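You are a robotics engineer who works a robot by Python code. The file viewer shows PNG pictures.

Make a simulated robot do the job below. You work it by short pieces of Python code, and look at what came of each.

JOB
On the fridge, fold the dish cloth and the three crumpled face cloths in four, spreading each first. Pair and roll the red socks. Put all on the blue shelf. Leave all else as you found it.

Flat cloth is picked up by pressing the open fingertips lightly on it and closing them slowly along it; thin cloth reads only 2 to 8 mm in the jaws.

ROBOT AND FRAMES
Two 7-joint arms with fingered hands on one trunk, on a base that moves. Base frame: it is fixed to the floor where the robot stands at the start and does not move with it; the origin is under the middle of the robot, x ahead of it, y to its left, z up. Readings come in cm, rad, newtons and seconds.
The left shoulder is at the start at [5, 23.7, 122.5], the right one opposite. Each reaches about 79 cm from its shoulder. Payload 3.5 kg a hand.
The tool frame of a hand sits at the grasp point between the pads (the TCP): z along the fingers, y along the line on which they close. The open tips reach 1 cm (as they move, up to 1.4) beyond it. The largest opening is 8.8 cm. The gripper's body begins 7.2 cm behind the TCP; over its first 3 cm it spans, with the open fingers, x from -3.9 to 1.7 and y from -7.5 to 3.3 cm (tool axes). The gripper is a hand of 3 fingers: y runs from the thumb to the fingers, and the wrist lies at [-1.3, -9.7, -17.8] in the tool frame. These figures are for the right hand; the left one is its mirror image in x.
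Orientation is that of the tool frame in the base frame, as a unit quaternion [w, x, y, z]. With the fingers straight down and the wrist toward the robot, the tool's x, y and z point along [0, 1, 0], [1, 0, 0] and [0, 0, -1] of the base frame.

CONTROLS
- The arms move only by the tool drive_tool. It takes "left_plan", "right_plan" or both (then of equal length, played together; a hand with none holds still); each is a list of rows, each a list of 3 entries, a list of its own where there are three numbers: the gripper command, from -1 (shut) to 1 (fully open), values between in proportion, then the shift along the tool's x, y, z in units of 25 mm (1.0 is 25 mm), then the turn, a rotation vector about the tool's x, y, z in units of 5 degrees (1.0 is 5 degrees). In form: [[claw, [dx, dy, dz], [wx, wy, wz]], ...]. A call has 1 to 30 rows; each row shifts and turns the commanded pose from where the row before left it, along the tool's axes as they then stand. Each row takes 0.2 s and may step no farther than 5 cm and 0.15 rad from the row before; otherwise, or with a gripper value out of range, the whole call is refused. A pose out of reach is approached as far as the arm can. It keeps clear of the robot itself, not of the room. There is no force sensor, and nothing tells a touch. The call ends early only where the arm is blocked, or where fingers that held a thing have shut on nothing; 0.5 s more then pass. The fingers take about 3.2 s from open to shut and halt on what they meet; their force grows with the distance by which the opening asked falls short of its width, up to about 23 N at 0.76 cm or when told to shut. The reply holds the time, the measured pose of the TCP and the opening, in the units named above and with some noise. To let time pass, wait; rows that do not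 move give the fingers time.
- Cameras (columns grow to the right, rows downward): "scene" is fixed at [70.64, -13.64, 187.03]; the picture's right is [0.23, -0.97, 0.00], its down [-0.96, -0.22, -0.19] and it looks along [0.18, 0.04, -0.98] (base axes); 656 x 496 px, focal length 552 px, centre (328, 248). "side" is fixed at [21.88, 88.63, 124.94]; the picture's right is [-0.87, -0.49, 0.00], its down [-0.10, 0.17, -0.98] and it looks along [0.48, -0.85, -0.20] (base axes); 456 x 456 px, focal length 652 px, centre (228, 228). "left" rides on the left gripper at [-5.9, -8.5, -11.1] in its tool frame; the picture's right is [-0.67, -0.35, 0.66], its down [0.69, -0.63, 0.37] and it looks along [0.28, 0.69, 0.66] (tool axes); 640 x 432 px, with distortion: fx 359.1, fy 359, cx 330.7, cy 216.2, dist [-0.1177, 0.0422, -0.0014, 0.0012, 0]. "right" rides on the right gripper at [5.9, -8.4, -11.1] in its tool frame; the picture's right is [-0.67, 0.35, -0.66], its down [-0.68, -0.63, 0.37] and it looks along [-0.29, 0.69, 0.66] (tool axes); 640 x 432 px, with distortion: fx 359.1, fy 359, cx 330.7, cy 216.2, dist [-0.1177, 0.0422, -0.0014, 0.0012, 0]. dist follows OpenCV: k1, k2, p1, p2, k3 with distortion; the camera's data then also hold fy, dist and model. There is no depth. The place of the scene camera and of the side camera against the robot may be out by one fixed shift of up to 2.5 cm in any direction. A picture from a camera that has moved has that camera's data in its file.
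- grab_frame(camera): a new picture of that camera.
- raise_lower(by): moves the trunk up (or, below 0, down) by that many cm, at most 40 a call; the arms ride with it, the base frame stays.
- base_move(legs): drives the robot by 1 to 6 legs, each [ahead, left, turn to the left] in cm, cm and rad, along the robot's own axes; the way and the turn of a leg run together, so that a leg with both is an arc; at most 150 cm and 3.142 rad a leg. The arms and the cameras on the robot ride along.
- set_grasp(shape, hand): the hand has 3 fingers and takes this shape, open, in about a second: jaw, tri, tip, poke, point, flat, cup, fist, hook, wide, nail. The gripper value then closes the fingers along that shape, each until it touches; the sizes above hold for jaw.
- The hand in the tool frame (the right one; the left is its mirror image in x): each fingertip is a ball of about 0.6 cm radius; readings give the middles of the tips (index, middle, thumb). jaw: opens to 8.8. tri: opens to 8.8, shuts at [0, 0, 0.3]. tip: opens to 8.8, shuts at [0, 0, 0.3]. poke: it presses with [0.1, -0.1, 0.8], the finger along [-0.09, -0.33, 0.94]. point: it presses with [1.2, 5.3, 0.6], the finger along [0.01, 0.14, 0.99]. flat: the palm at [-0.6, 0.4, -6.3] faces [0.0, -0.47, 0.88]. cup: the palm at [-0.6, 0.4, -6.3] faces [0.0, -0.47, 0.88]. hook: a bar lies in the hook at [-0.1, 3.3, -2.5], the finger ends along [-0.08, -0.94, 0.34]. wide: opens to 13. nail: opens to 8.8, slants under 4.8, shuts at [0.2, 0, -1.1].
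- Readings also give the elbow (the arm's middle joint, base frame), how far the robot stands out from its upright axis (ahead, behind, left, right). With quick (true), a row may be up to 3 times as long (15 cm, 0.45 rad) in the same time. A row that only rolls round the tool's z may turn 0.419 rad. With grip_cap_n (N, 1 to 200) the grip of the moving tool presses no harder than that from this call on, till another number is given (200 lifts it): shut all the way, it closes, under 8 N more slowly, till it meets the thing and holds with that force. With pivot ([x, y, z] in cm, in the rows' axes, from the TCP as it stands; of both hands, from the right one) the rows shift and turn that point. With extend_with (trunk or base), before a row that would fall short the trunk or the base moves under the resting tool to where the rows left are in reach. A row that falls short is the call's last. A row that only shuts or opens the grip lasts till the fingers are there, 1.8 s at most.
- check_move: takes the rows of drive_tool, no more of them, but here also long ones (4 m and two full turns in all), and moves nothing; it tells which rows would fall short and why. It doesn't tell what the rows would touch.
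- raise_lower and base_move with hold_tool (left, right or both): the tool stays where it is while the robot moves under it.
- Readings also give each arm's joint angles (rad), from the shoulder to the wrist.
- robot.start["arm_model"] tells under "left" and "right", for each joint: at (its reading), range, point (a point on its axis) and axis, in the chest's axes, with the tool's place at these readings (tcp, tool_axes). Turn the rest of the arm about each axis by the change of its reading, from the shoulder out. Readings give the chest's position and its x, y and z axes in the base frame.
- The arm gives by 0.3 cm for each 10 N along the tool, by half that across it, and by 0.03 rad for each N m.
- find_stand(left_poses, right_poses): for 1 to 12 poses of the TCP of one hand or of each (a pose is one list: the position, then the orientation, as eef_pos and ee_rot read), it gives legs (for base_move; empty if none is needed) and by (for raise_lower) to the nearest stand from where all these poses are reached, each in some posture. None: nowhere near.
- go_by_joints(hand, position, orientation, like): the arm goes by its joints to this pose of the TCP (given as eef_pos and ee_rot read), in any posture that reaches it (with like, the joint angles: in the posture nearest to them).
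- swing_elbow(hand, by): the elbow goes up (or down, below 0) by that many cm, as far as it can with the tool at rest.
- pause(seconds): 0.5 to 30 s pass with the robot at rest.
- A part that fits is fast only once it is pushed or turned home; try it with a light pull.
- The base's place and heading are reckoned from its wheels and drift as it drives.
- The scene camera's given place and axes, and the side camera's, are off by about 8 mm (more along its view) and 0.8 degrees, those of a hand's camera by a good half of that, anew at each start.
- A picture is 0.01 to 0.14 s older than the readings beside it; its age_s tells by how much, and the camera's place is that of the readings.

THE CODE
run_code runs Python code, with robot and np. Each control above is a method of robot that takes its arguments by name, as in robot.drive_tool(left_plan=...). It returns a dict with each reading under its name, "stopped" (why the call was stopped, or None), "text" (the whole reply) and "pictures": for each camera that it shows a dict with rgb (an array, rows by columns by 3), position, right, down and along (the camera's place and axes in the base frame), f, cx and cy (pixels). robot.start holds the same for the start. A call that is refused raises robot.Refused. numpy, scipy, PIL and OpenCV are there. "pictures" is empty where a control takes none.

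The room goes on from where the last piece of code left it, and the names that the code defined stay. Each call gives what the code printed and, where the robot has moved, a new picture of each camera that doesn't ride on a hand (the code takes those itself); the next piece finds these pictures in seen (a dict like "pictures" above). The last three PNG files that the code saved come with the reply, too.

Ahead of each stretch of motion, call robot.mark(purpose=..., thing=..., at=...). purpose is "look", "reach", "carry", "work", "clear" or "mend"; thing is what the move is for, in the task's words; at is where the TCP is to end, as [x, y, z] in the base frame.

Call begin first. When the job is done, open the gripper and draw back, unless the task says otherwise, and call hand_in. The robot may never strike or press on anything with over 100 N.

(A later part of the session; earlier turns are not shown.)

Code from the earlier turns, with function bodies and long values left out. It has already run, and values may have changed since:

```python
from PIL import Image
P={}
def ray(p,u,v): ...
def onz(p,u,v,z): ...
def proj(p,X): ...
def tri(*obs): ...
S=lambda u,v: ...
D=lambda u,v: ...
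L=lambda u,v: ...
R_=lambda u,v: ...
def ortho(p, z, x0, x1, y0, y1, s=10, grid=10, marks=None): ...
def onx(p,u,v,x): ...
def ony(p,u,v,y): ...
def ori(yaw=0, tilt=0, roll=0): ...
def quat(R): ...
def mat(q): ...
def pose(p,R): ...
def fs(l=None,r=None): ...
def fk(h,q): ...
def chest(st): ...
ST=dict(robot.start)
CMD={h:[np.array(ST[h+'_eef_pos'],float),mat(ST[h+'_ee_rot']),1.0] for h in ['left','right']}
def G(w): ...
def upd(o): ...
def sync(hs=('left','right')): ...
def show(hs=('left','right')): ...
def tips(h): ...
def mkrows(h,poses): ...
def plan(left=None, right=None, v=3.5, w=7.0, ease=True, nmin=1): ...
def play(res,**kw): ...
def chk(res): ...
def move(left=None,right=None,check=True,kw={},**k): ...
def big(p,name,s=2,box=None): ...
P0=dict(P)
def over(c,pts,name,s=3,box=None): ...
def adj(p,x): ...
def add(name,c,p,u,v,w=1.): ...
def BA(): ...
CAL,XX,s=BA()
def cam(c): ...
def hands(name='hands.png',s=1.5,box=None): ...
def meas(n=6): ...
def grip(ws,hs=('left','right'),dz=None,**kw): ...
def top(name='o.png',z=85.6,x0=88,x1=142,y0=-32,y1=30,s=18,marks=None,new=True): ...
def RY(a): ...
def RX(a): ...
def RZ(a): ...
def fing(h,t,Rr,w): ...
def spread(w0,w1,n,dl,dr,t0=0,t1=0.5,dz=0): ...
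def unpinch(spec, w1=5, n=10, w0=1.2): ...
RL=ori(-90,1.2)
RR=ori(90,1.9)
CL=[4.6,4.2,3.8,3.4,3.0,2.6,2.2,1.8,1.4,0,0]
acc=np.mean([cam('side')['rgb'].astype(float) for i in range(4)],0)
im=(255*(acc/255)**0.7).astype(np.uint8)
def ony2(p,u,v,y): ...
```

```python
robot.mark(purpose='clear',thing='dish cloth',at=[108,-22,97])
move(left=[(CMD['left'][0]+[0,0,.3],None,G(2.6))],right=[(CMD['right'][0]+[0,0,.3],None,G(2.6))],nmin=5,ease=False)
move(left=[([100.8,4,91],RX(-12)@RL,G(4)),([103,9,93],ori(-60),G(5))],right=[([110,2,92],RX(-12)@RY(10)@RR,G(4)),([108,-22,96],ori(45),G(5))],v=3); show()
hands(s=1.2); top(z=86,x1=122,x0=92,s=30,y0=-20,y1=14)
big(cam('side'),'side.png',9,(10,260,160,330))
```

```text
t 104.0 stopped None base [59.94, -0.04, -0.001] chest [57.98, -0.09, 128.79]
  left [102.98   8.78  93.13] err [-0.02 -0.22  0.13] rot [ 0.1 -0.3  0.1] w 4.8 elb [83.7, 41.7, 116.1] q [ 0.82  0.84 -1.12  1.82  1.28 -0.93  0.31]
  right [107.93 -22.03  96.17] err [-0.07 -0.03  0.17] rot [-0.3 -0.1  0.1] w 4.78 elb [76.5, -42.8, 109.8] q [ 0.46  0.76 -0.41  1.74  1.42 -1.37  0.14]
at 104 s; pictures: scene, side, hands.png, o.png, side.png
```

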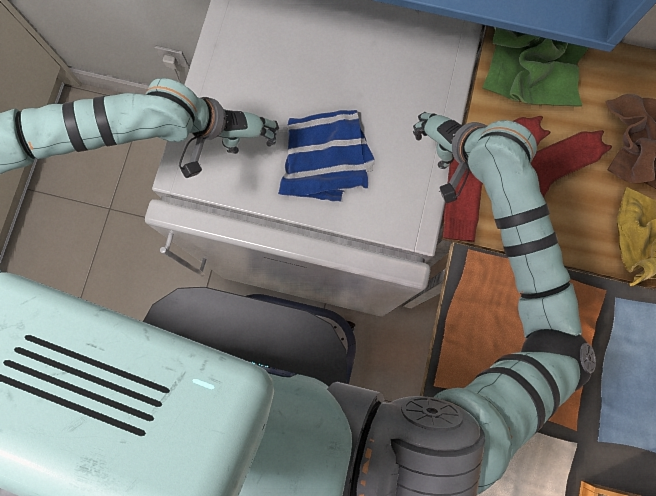

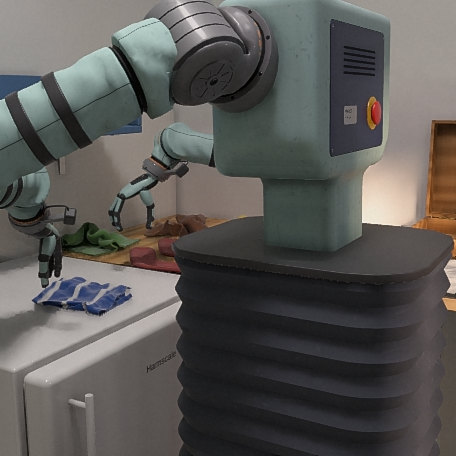

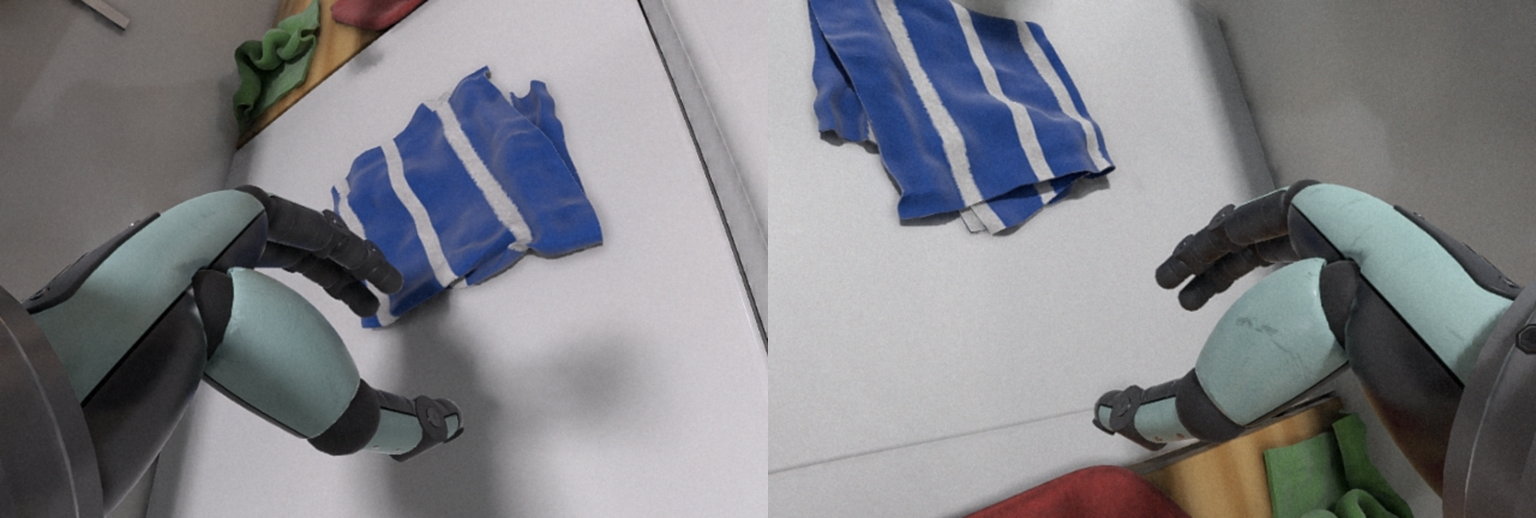

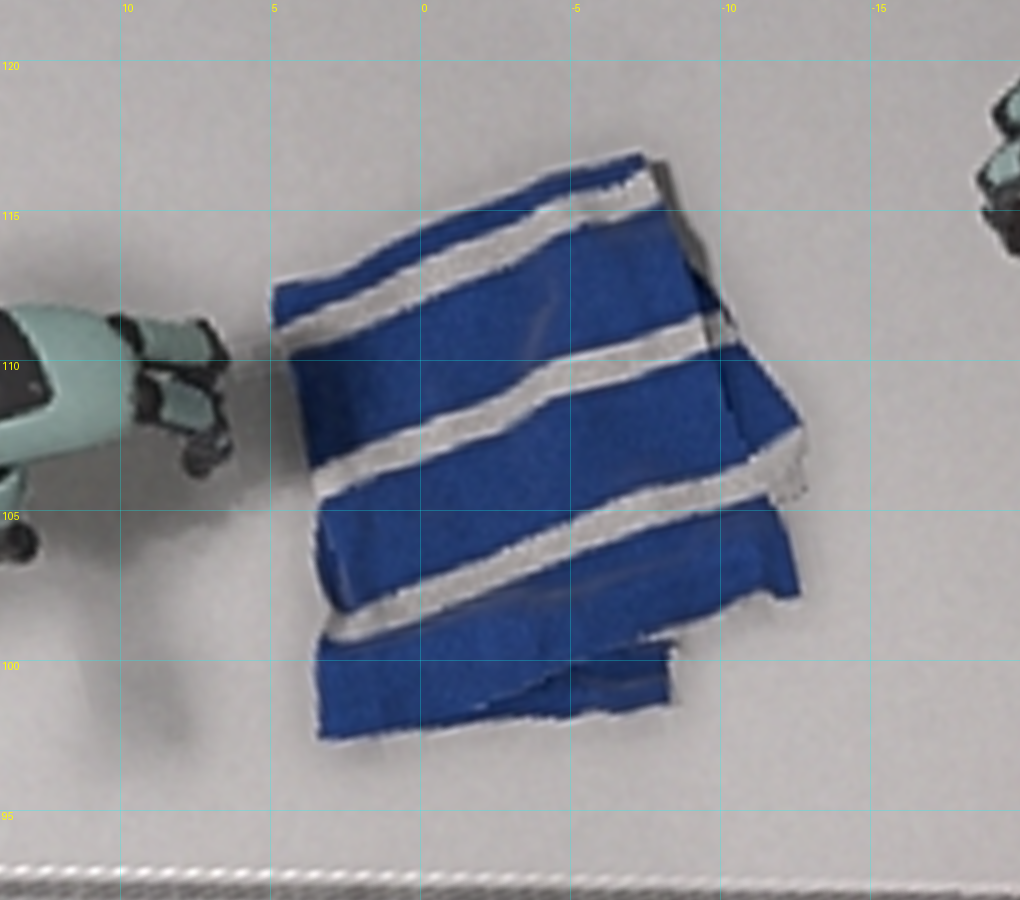

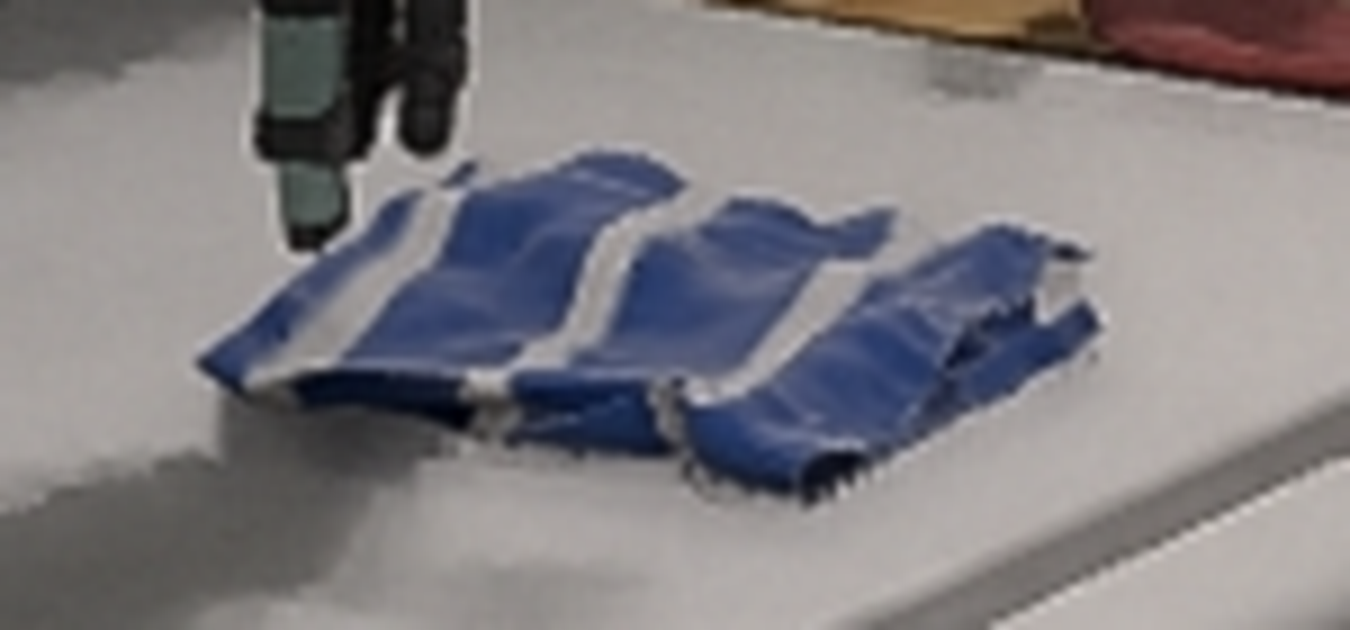

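```python
def zoom(c,box,s,name,n=3,gam=0.75):
    acc=np.mean([cam(c)['rgb'].astype(float) for i in range(n)],0)
    im=(255*(acc/255)**gam).astype(np.uint8)
    im=Image.fromarray(im).crop(box); im.resize((int(im.size[0]*s),int(im.size[1]*s)),Image.BICUBIC).save(name)
zoom('right',(10,0,310,215),4.5,'r.png'); zoom('left',(260,40,520,290),4.5,'l.png')
a=ortho(P['left'],86,94,120,-16,8,26,grid=2);b=ortho(P['right'],86,94,120,-16,8,26,grid=2)
Image.fromarray(np.hstack([np.array(a),np.array(b)])).save('o2.png')
```

```text
at 104 s; pictures: r.png, l.png, o2.png
```

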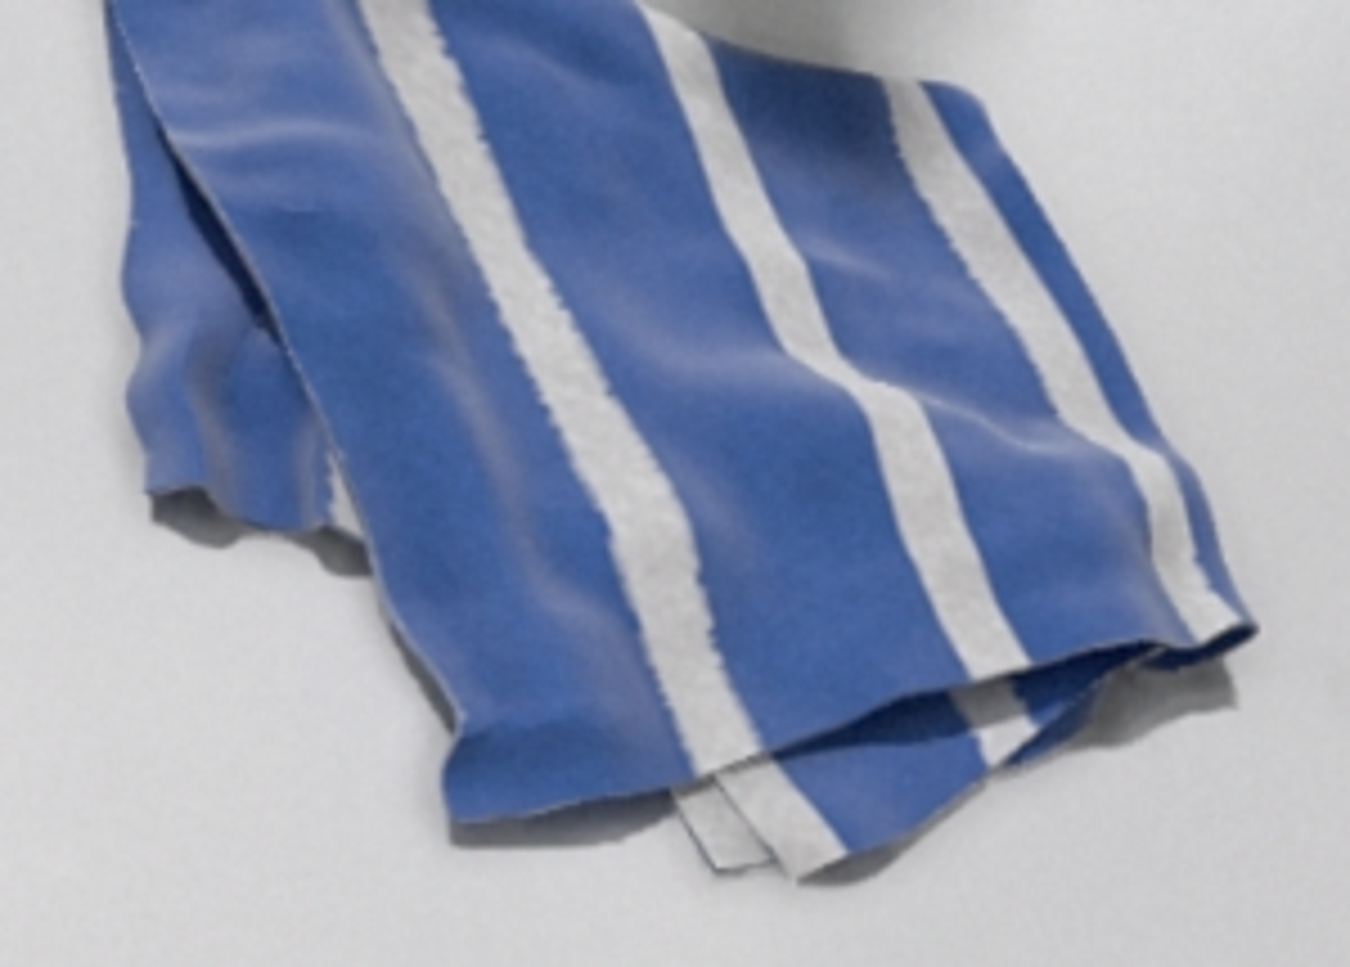

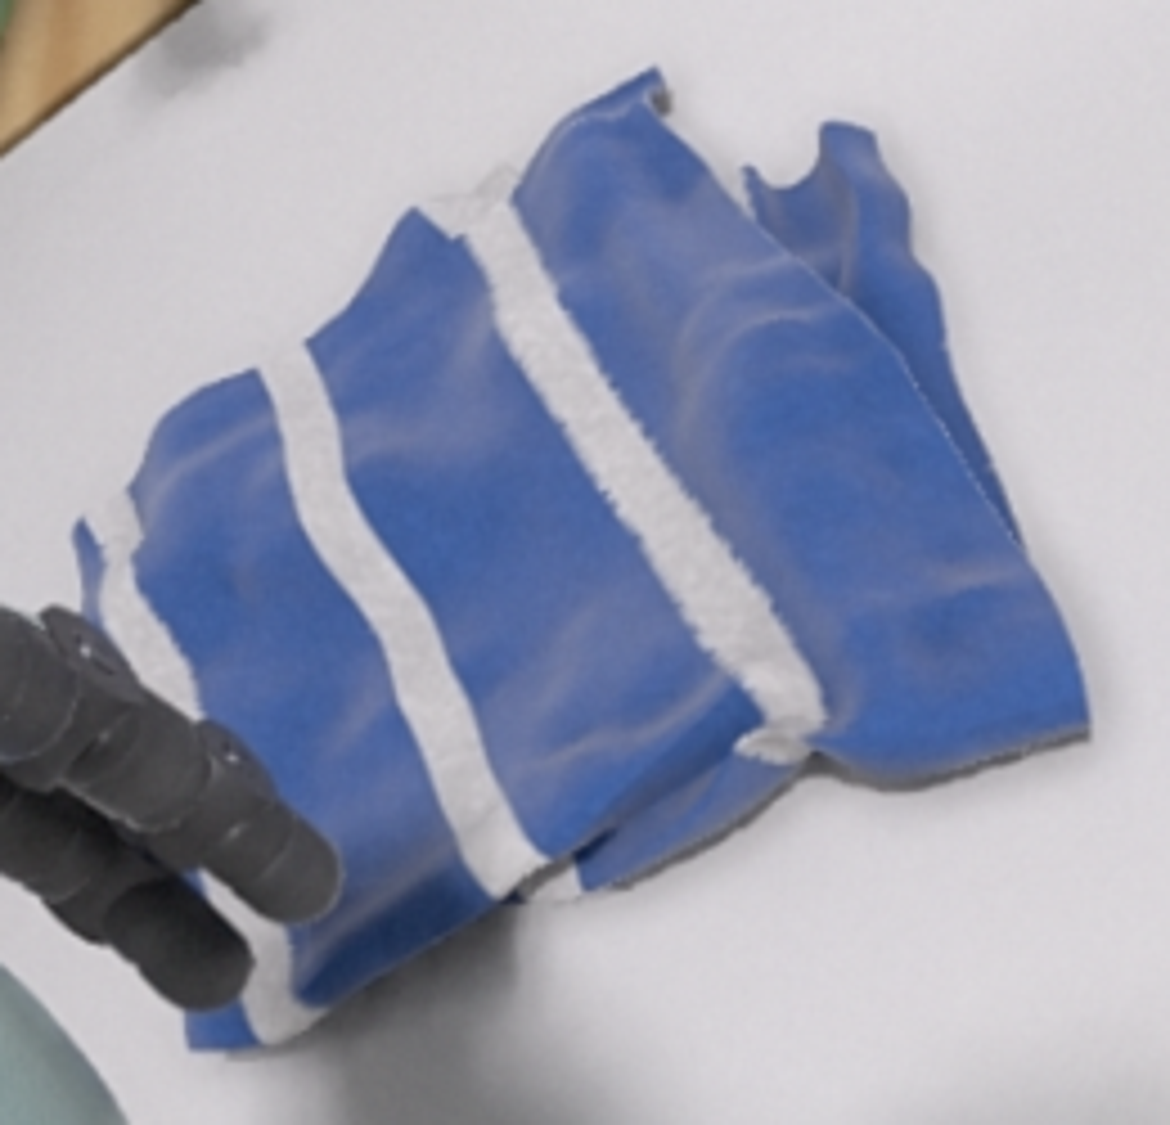

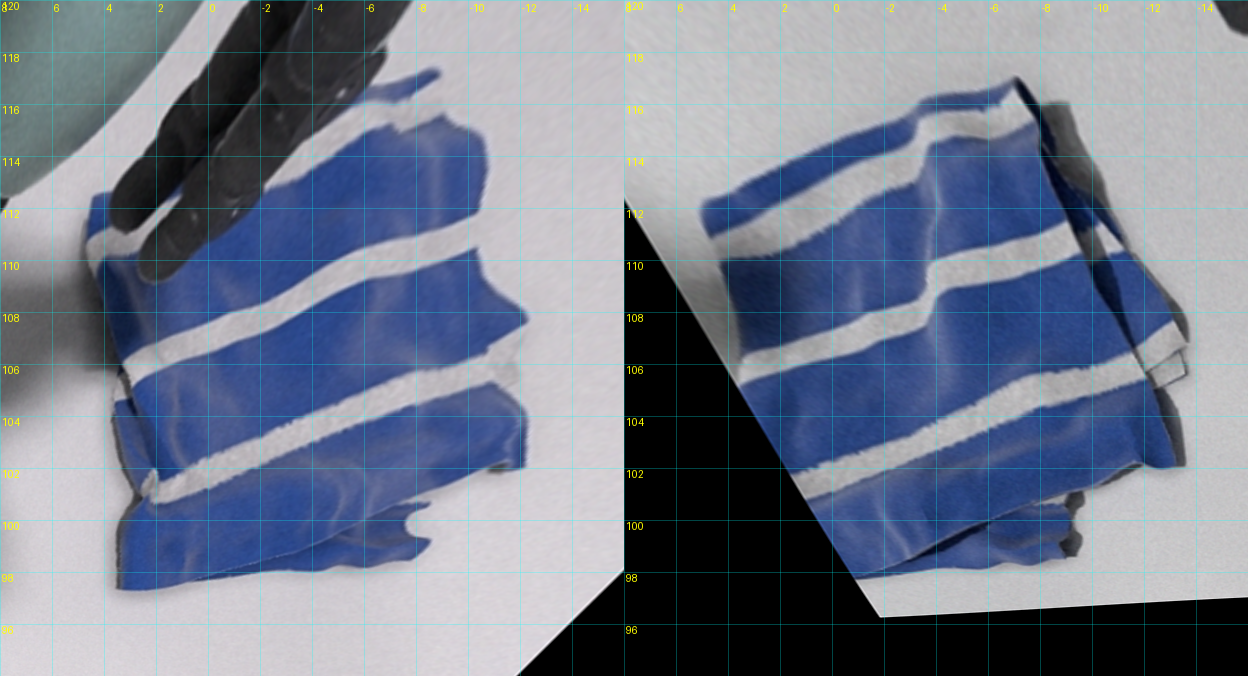

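```python
Ds=adj(P0['side'],CAL['side']); Ss=adj(P0['scene'],CAL['scene']); L0=adj(P0['left'],CAL['left'])
print('shelf R bottom',tri((Ss,611,51),(Ds,424/3,396/3)))
for uv in [(424,378),(422,228),(0,408)]: print(onx(Ds,uv[0]/3,uv[1]/3,119.8))
for uv in [(199,156),(187,151),(93,98)]: print(onx(L0,uv[0]/1.5,uv[1]/1.5,119.8))
robot.mark(purpose='reach',thing='dish cloth',at=[112.2,-1.5,86.3])
RL=ori(-76,1.3)
move(left=[([110.5,0.5,90.5],RL,G(5.5)),([112.1,-1.5,88],),([112.1,-1.5,86.15],)],v=1.6); show(['left']); print(tips('left'))
grip([5.1]+CL,hs=['left']); show(['left']); print(ST['left_fingertips'])
robot.mark(purpose='carry',thing='dish cloth',at=[131,35,119])
move(left=[([111,-1.2,91],RZ(14)@RY(12)@ori(-90)),([106,1,104],RZ(14)@RY(35)@ori(-90))],v=1.8); show(['left'])
hands(s=1.2); zoom('side',(20,160,180,320),7,'side.png')
```

```text
shelf R bottom (array([119.65, -41.39, 115.15]), array([0.13, 0.13]))
[119.8  -41.46 116.64]
[119.8  -41.76 128.55]
[119.8    2.58 116.81]
[119.8   40.69 114.83]
[119.8   40.91 116.35]
[119.8   40.95 127.81]
t 106.9 stopped None base [59.94, -0.04, -0.001] chest [58.0, -0.16, 128.8]
  left [112.22  -1.76  86.44] err [ 0.12 -0.26  0.29] rot [ 0.3 -0.5  0.3] w 5.34 elb [88.8, 24.8, 113.3] q [ 0.99  0.27 -1.08  0.87  1.75 -0.91 -0.61]
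[[112.55  -5.09  86.28]
 [113.94  -4.71  86.26]
 [111.53   1.56  86.13]]
t 110.8 stopped None base [59.94, -0.04, -0.001] chest [57.95, -0.17, 128.8]
  left [112.22  -1.73  86.42] err [ 0.12 -0.23  0.27] rot [ 0.3 -0.5  0.4] w 1.02 elb [88.8, 24.8, 113.2] q [ 0.99  0.27 -1.08  0.86  1.75 -0.91 -0.61]
[[-0.16, 0.92, 0.13], [0.85, 0.92, 0.08], [0.01, -0.6, 0.08]]
t 114.5 stopped None base [59.94, -0.04, -0.001] chest [57.98, -0.14, 128.8]
  left [105.94   0.89 104.11] err [-0.06 -0.11  0.11] rot [-0.1 -0.5  0.3] w 0.24 elb [88.5, 36.3, 118.4] q [ 1.02  0.69 -1.15  2.03  0.87 -1.26  0.43]
at 115 s; pictures: scene, side, hands.png, side.png
```

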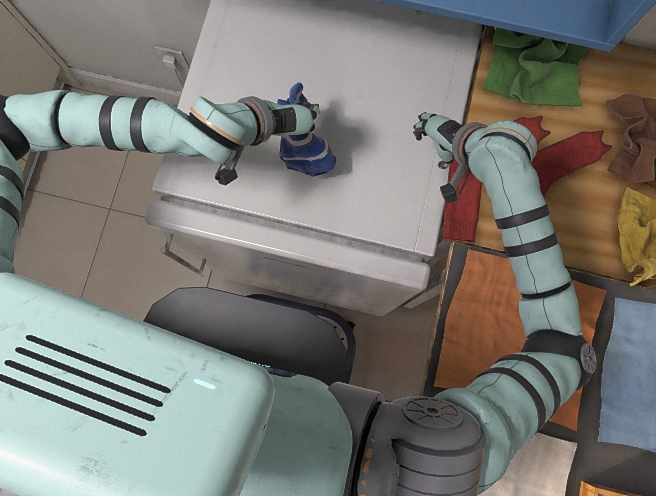

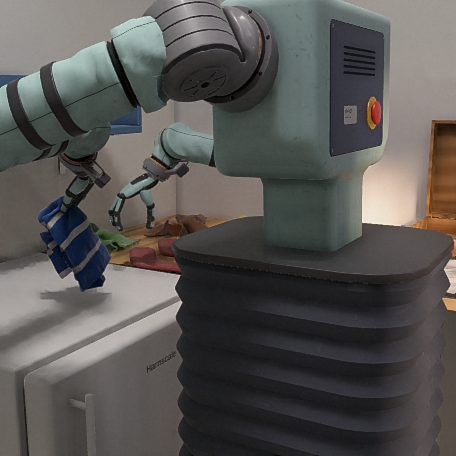

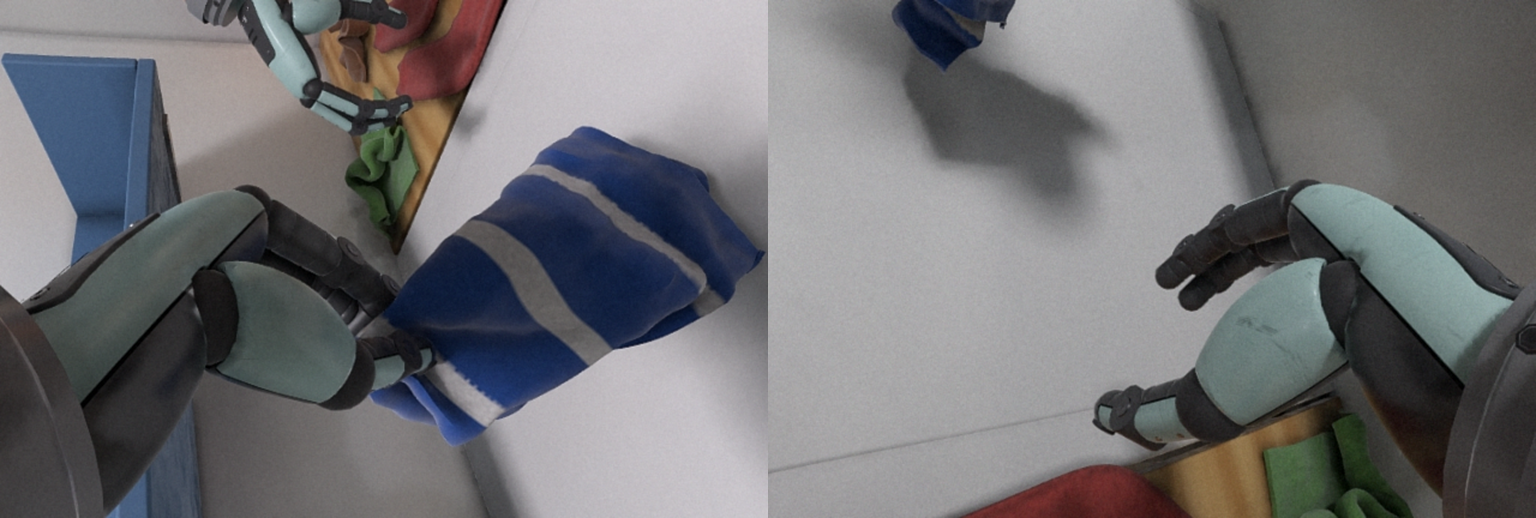

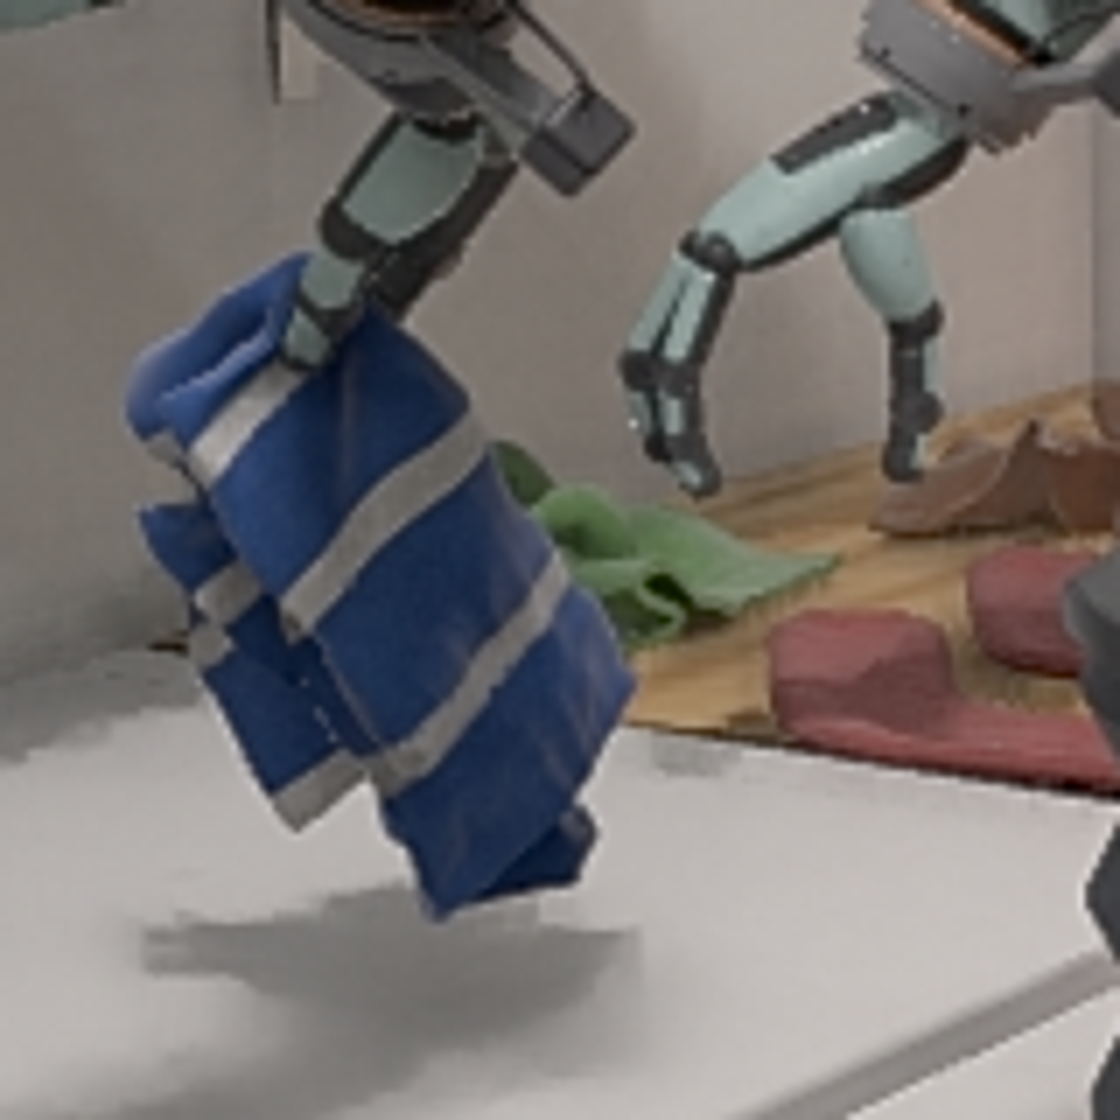

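```python
robot.mark(purpose='carry',thing='dish cloth',at=[129,33,118])
move(left=[([104,12,120],RZ(45)@RY(28)@ori(-90)),([110,22,133],RX(20)@ori(-8,10)),([128.5,24,134],RX(20)@ori(0,18))],v=3); show(['left'])
big(cam('left'),'l.png',2); zoom('side',(0,0,228,200),5,'side.png')
Pm=dict(P)
```

```text
t 119.8 stopped None base [59.94, -0.04, -0.001] chest [58.06, -0.13, 128.8]
  left [128.12  23.98 134.37] err [-0.38 -0.02  0.37] rot [ 0.3 -0.2  0.2] w 0.18 elb [91.1, 35.0, 136.4] q [ 1.6   0.82 -0.91  1.16  1.25 -1.59  0.91]
at 121 s; pictures: scene, side, l.png, side.png
```

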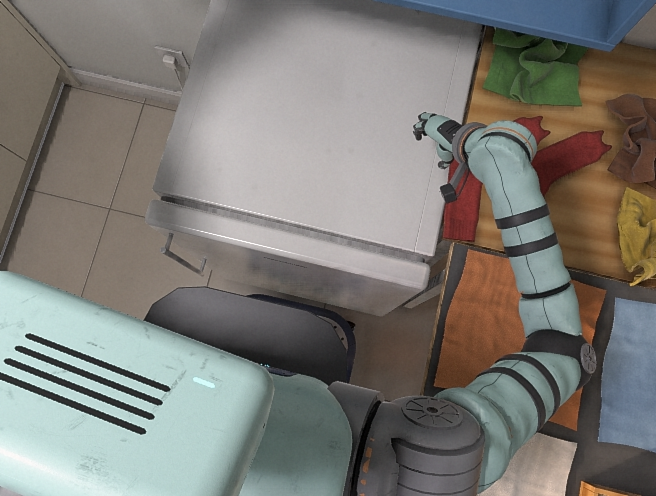

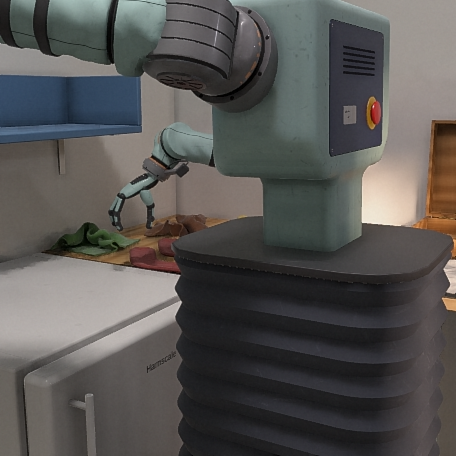

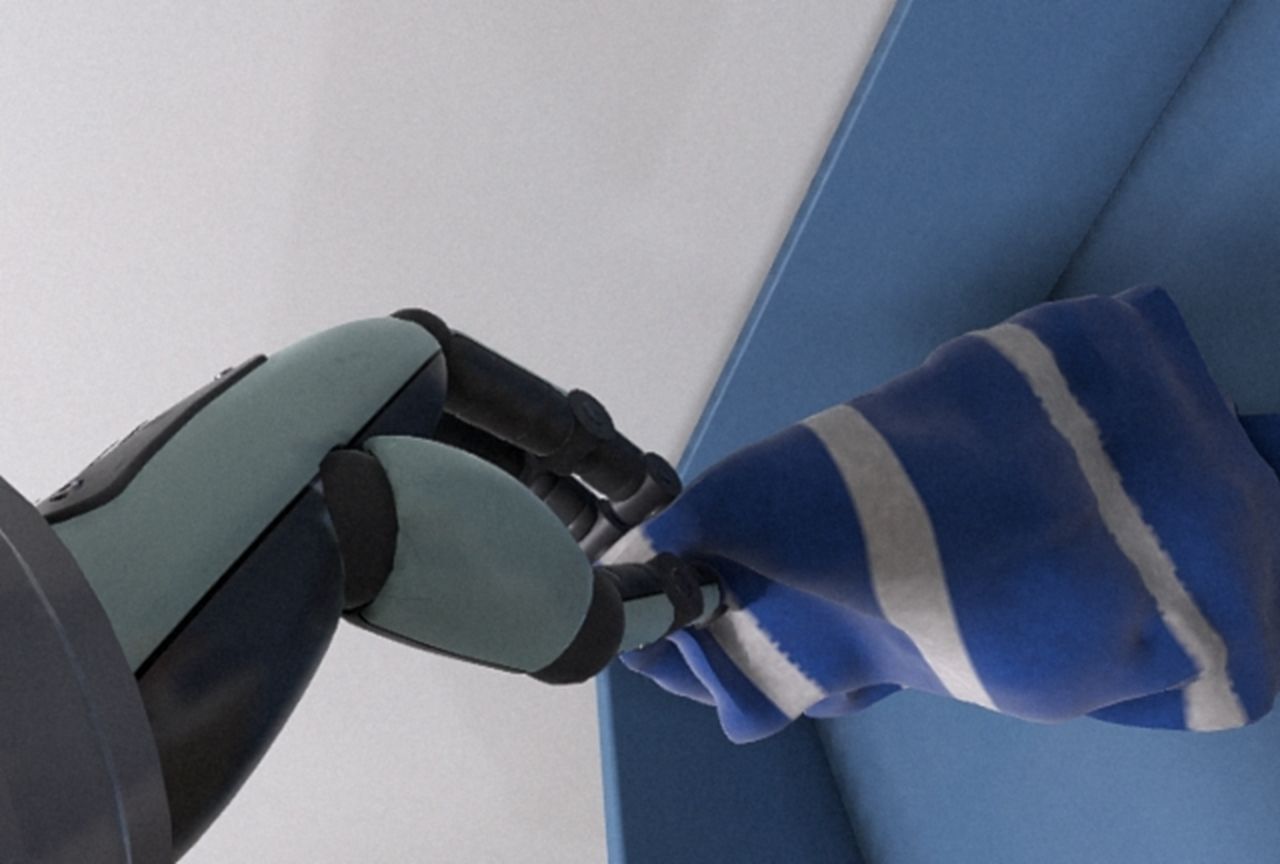

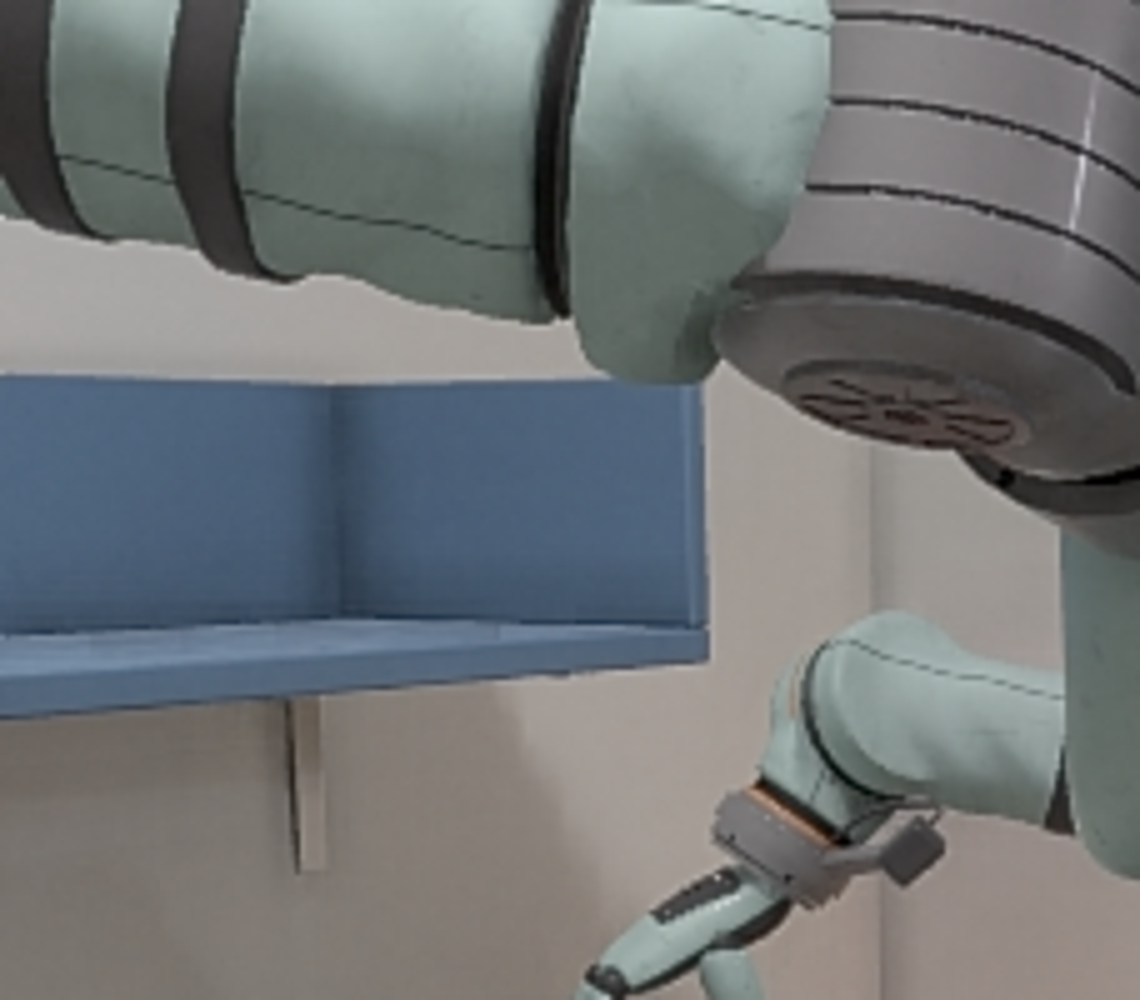

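```python
for uv in [(1235,0),(1055,290),(820,725),(860,860)]: print(onz(P['left'],uv[0]/2,uv[1]/2,116.7))
for uv in [(910,0),(690,460),(612,700),(620,860)]: print(onz(P['left'],uv[0]/2,uv[1]/2,128.5))
move(left=[([129,25,130],RX(20)@ori(0,14)),([129,28.5,124],RX(16)@ori(0,9)),([129,33,117.95],RX(6)@ori(0,3))],v=1.5); show(['left']); print(tips('left'))
big(cam('left'),'l.png',2)
```

```text
[143.66   3.73 116.7 ]
[143.5  16.1 116.7]
[139.93  40.4  116.7 ]
[132.8   41.12 116.7 ]
[144.42   9.14 128.5 ]
[144.06  29.41 128.5 ]
[139.51  40.58 128.5 ]
[132.03  41.37 128.5 ]
t 124.0 stopped None base [59.94, -0.04, -0.001] chest [57.91, -0.16, 128.81]
  left [128.65  32.93 118.69] err [-0.35 -0.07  0.74] rot [ 0.2 -0.7  0. ] w 0.16 elb [90.2, 38.2, 129.6] q [ 1.33  0.85 -0.83  0.94  1.4  -1.38  0.68]
[[129.5   32.21 118.33]
 [129.23  33.84 118.66]
 [127.96  32.75 118.42]]
at 124 s; pictures: scene, side, l.png
```

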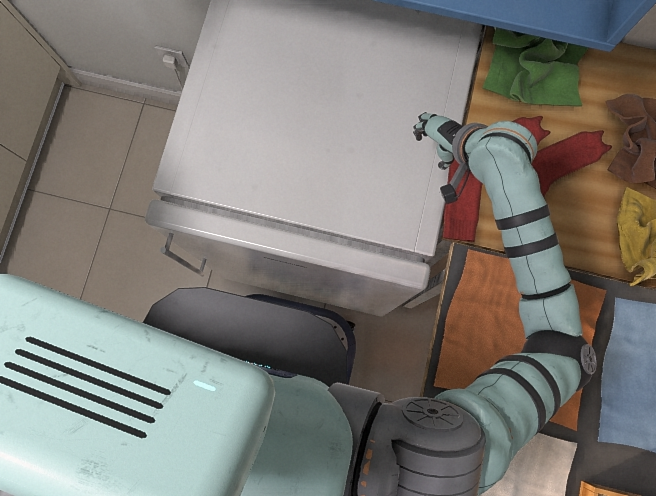

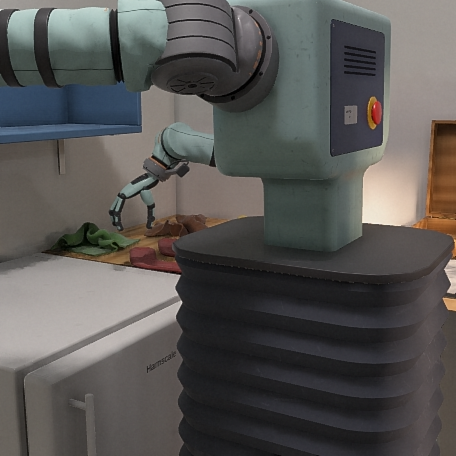

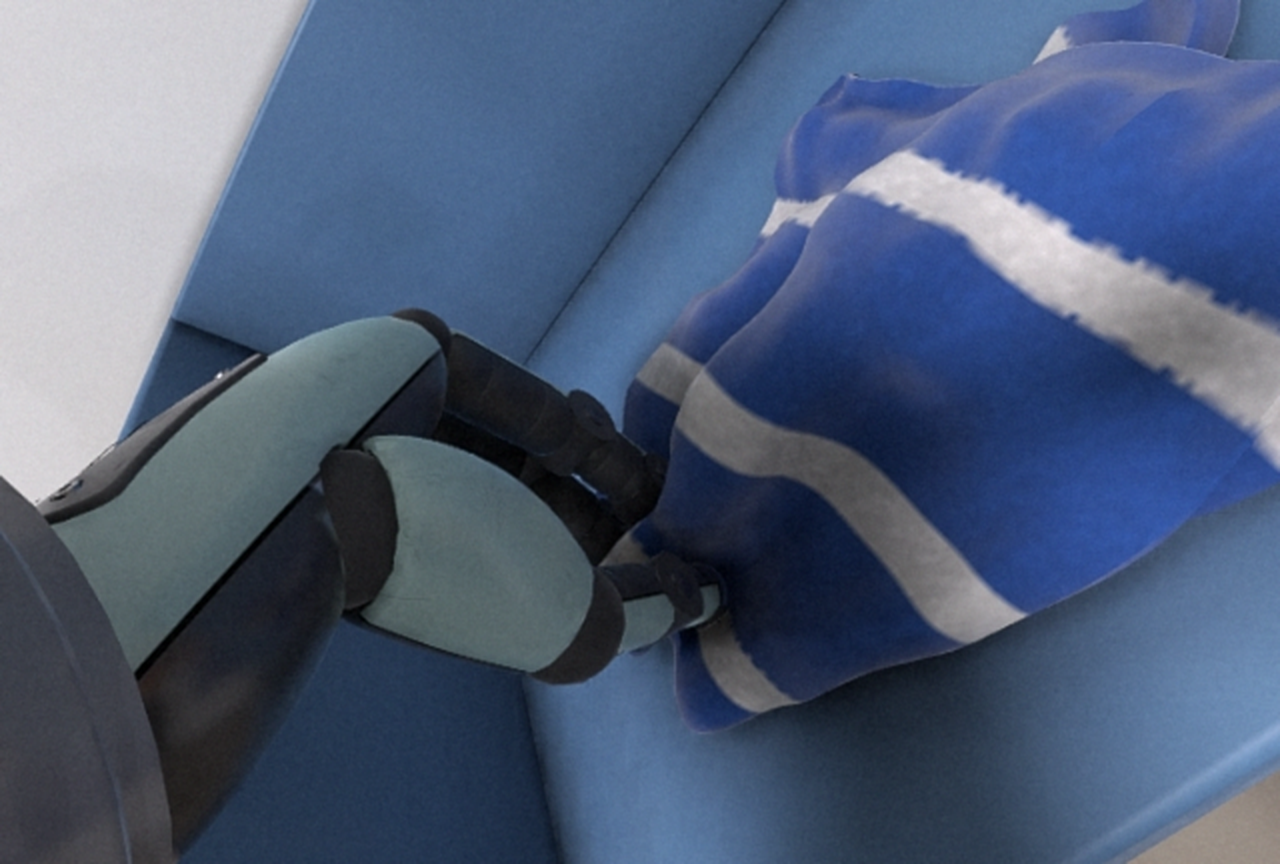

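```python
robot.mark(purpose='clear',thing='dish cloth',at=[129,33,118.3])
move(left=[([129,33,118.0],RX(2)@ori(0,1.2))],ease=False,nmin=2)
unpinch({'left':(117.95,[0,0,-.1])},w1=6.5,n=12); show(['left']); print(tips('left'))
big(cam('left'),'l0.png',1.5)
move(left=[([128.5,32.5,122],RX(2)@ori(0,5)),([122,30,128],ori(0,12))],v=2); show(['left'])
big(cam('left'),'l.png',2)
ortho(P['left'],118,115,145,10,42,28,grid=5).save('o.png')
```

```text
t 129.0 stopped None base [59.94, -0.04, -0.001] chest [57.91, -0.11, 128.8]
  left [128.58  32.99 118.47] err [-0.42 -0.01  0.62] rot [ 0.1 -0.1  0.3] w 6.48 elb [90.5, 37.5, 129.8] q [ 1.35  0.83 -0.8   0.86  1.47 -1.4   0.65]
[[131.66  32.51 118.06]
 [131.91  34.02 118.28]
 [125.    33.   118.  ]]
t 132.5 stopped None base [59.94, -0.04, -0.001] chest [58.01, -0.05, 128.81]
  left [121.6   29.95 128.34] err [-0.4  -0.05  0.34] rot [ 0.3 -0.3  0.2] w 6.56 elb [85.3, 44.5, 132.4] q [ 1.31  1.13 -0.75  1.5   1.51 -1.52  1.06]
at 133 s; pictures: scene, side, l0.png, l.png, o.png
```

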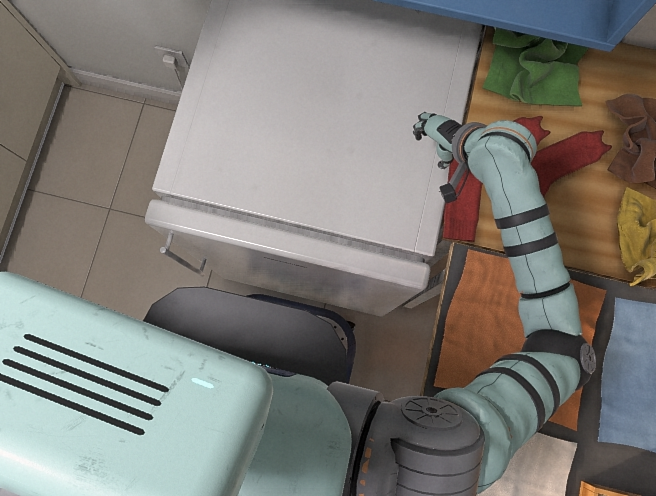

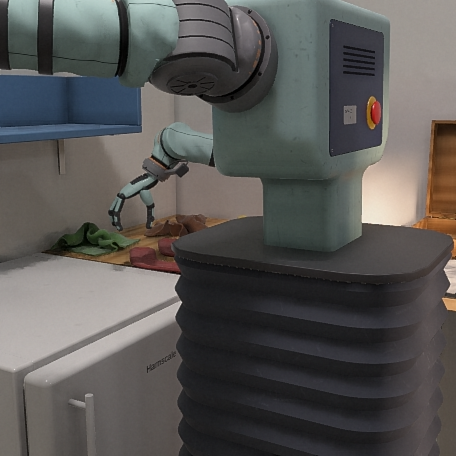

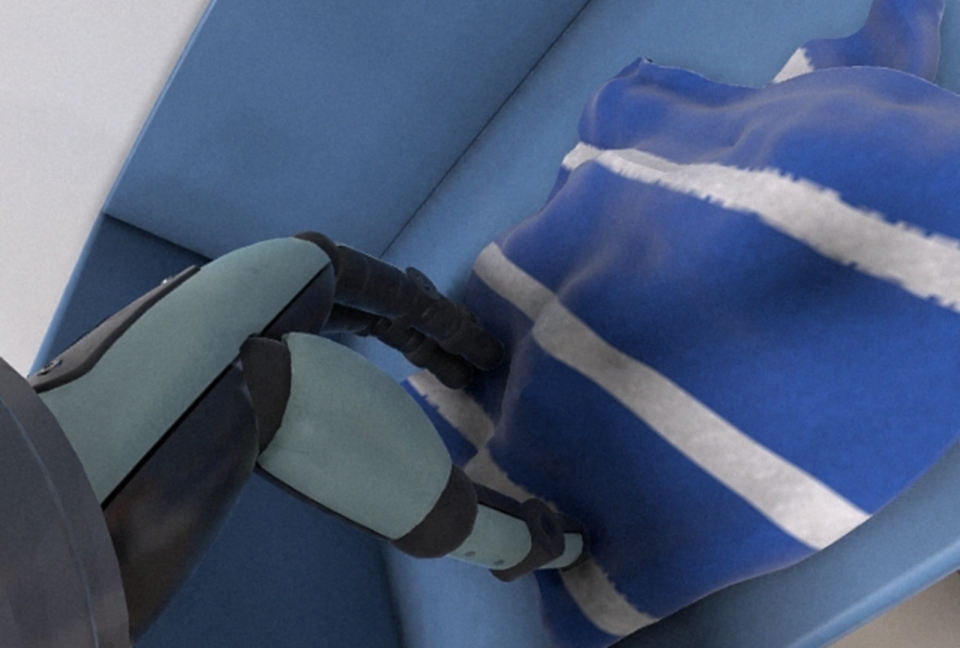

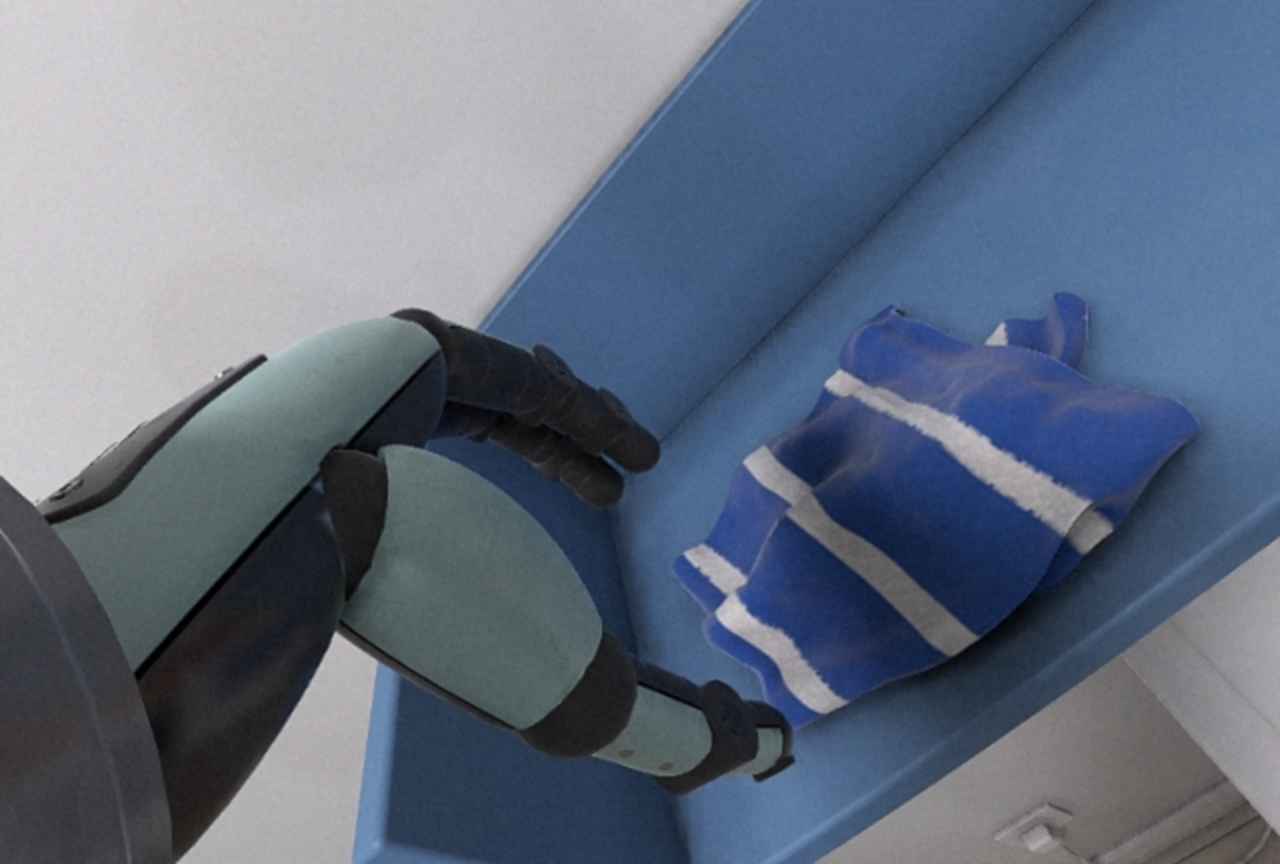

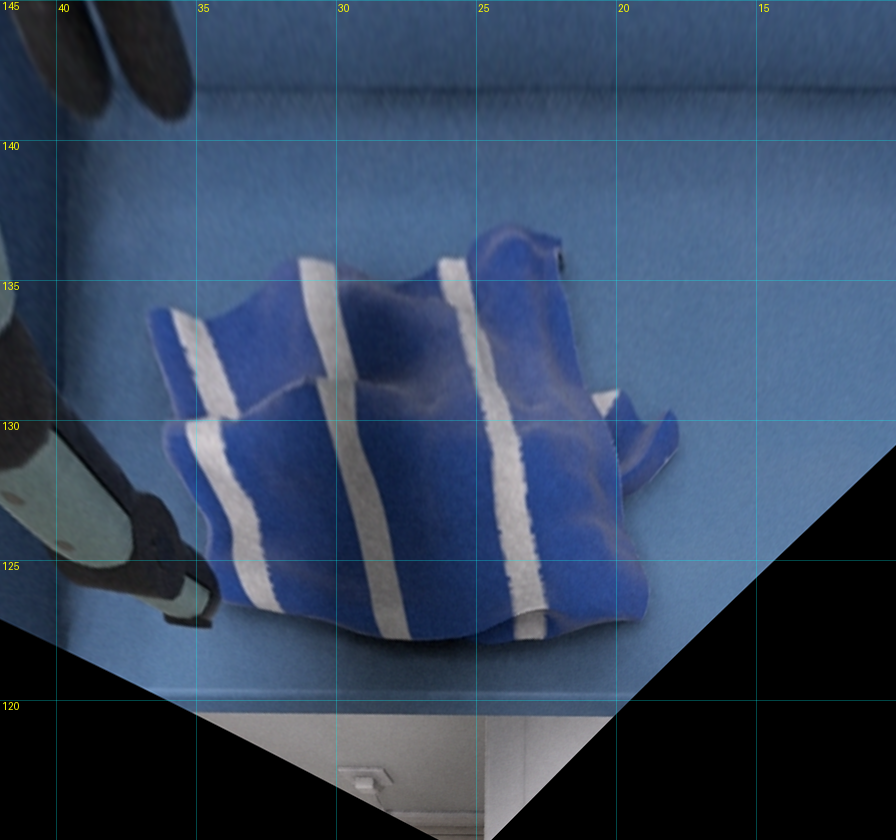

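```python
robot.mark(purpose='clear',thing='dish cloth',at=[103,16,104])
move(left=[([108,26,124],ori(-15,8),G(5)),([102,17,104],ori(-60))],right=[([111,-25,101],ori(30),G(4.5)),([114,-28,103],ori(10,10))],v=3.5); show()
robot.mark(purpose='reach',thing='green face cloth',at=[130,-32.5,86])
o=robot.raise_lower(by=-9); upd(o); sync(); show()
zoom('right',(0,0,640,432),2,'r.png'); top(z=85.8,x0=92,x1=145,y0=-70,y1=-20,s=22)
```

```text
t 135.7 stopped None base [59.94, -0.04, -0.001] chest [57.95, -0.05, 128.77]
  left [101.81  16.89 104.11] err [-0.19 -0.11  0.11] rot [ 0.  -0.6  0.3] w 5.0 elb [79.3, 48.0, 121.1] q [ 0.75  1.13 -0.79  2.06  1.65 -1.15  0.24]
  right [113.91 -28.   103.29] err [-0.09  0.    0.29] rot [-0.2  0.  -0.2] w 4.5 elb [76.9, -43.3, 110.6] q [ 0.47  0.78 -0.28  1.81  1.03 -1.39  0.76]
t 137.3 stopped None base [59.94, -0.04, -0.001] chest [59.97, -0.07, 119.65]
  left [101.79  16.9   95.25] err [0. 0. 0.] rot [0. 0. 0.] w 5.0 elb [80.9, 49.2, 114.9] q [ 0.87  1.25 -0.9   2.15  1.62 -1.04  0.29]
  right [113.89 -28.03  94.36] err [0. 0. 0.] rot [0. 0. 0.] w 4.5 elb [77.8, -46.5, 104.2] q [ 0.52  0.94 -0.36  1.91  1.04 -1.31  0.9 ]
at 137 s; pictures: scene, side, r.png, o.png
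```

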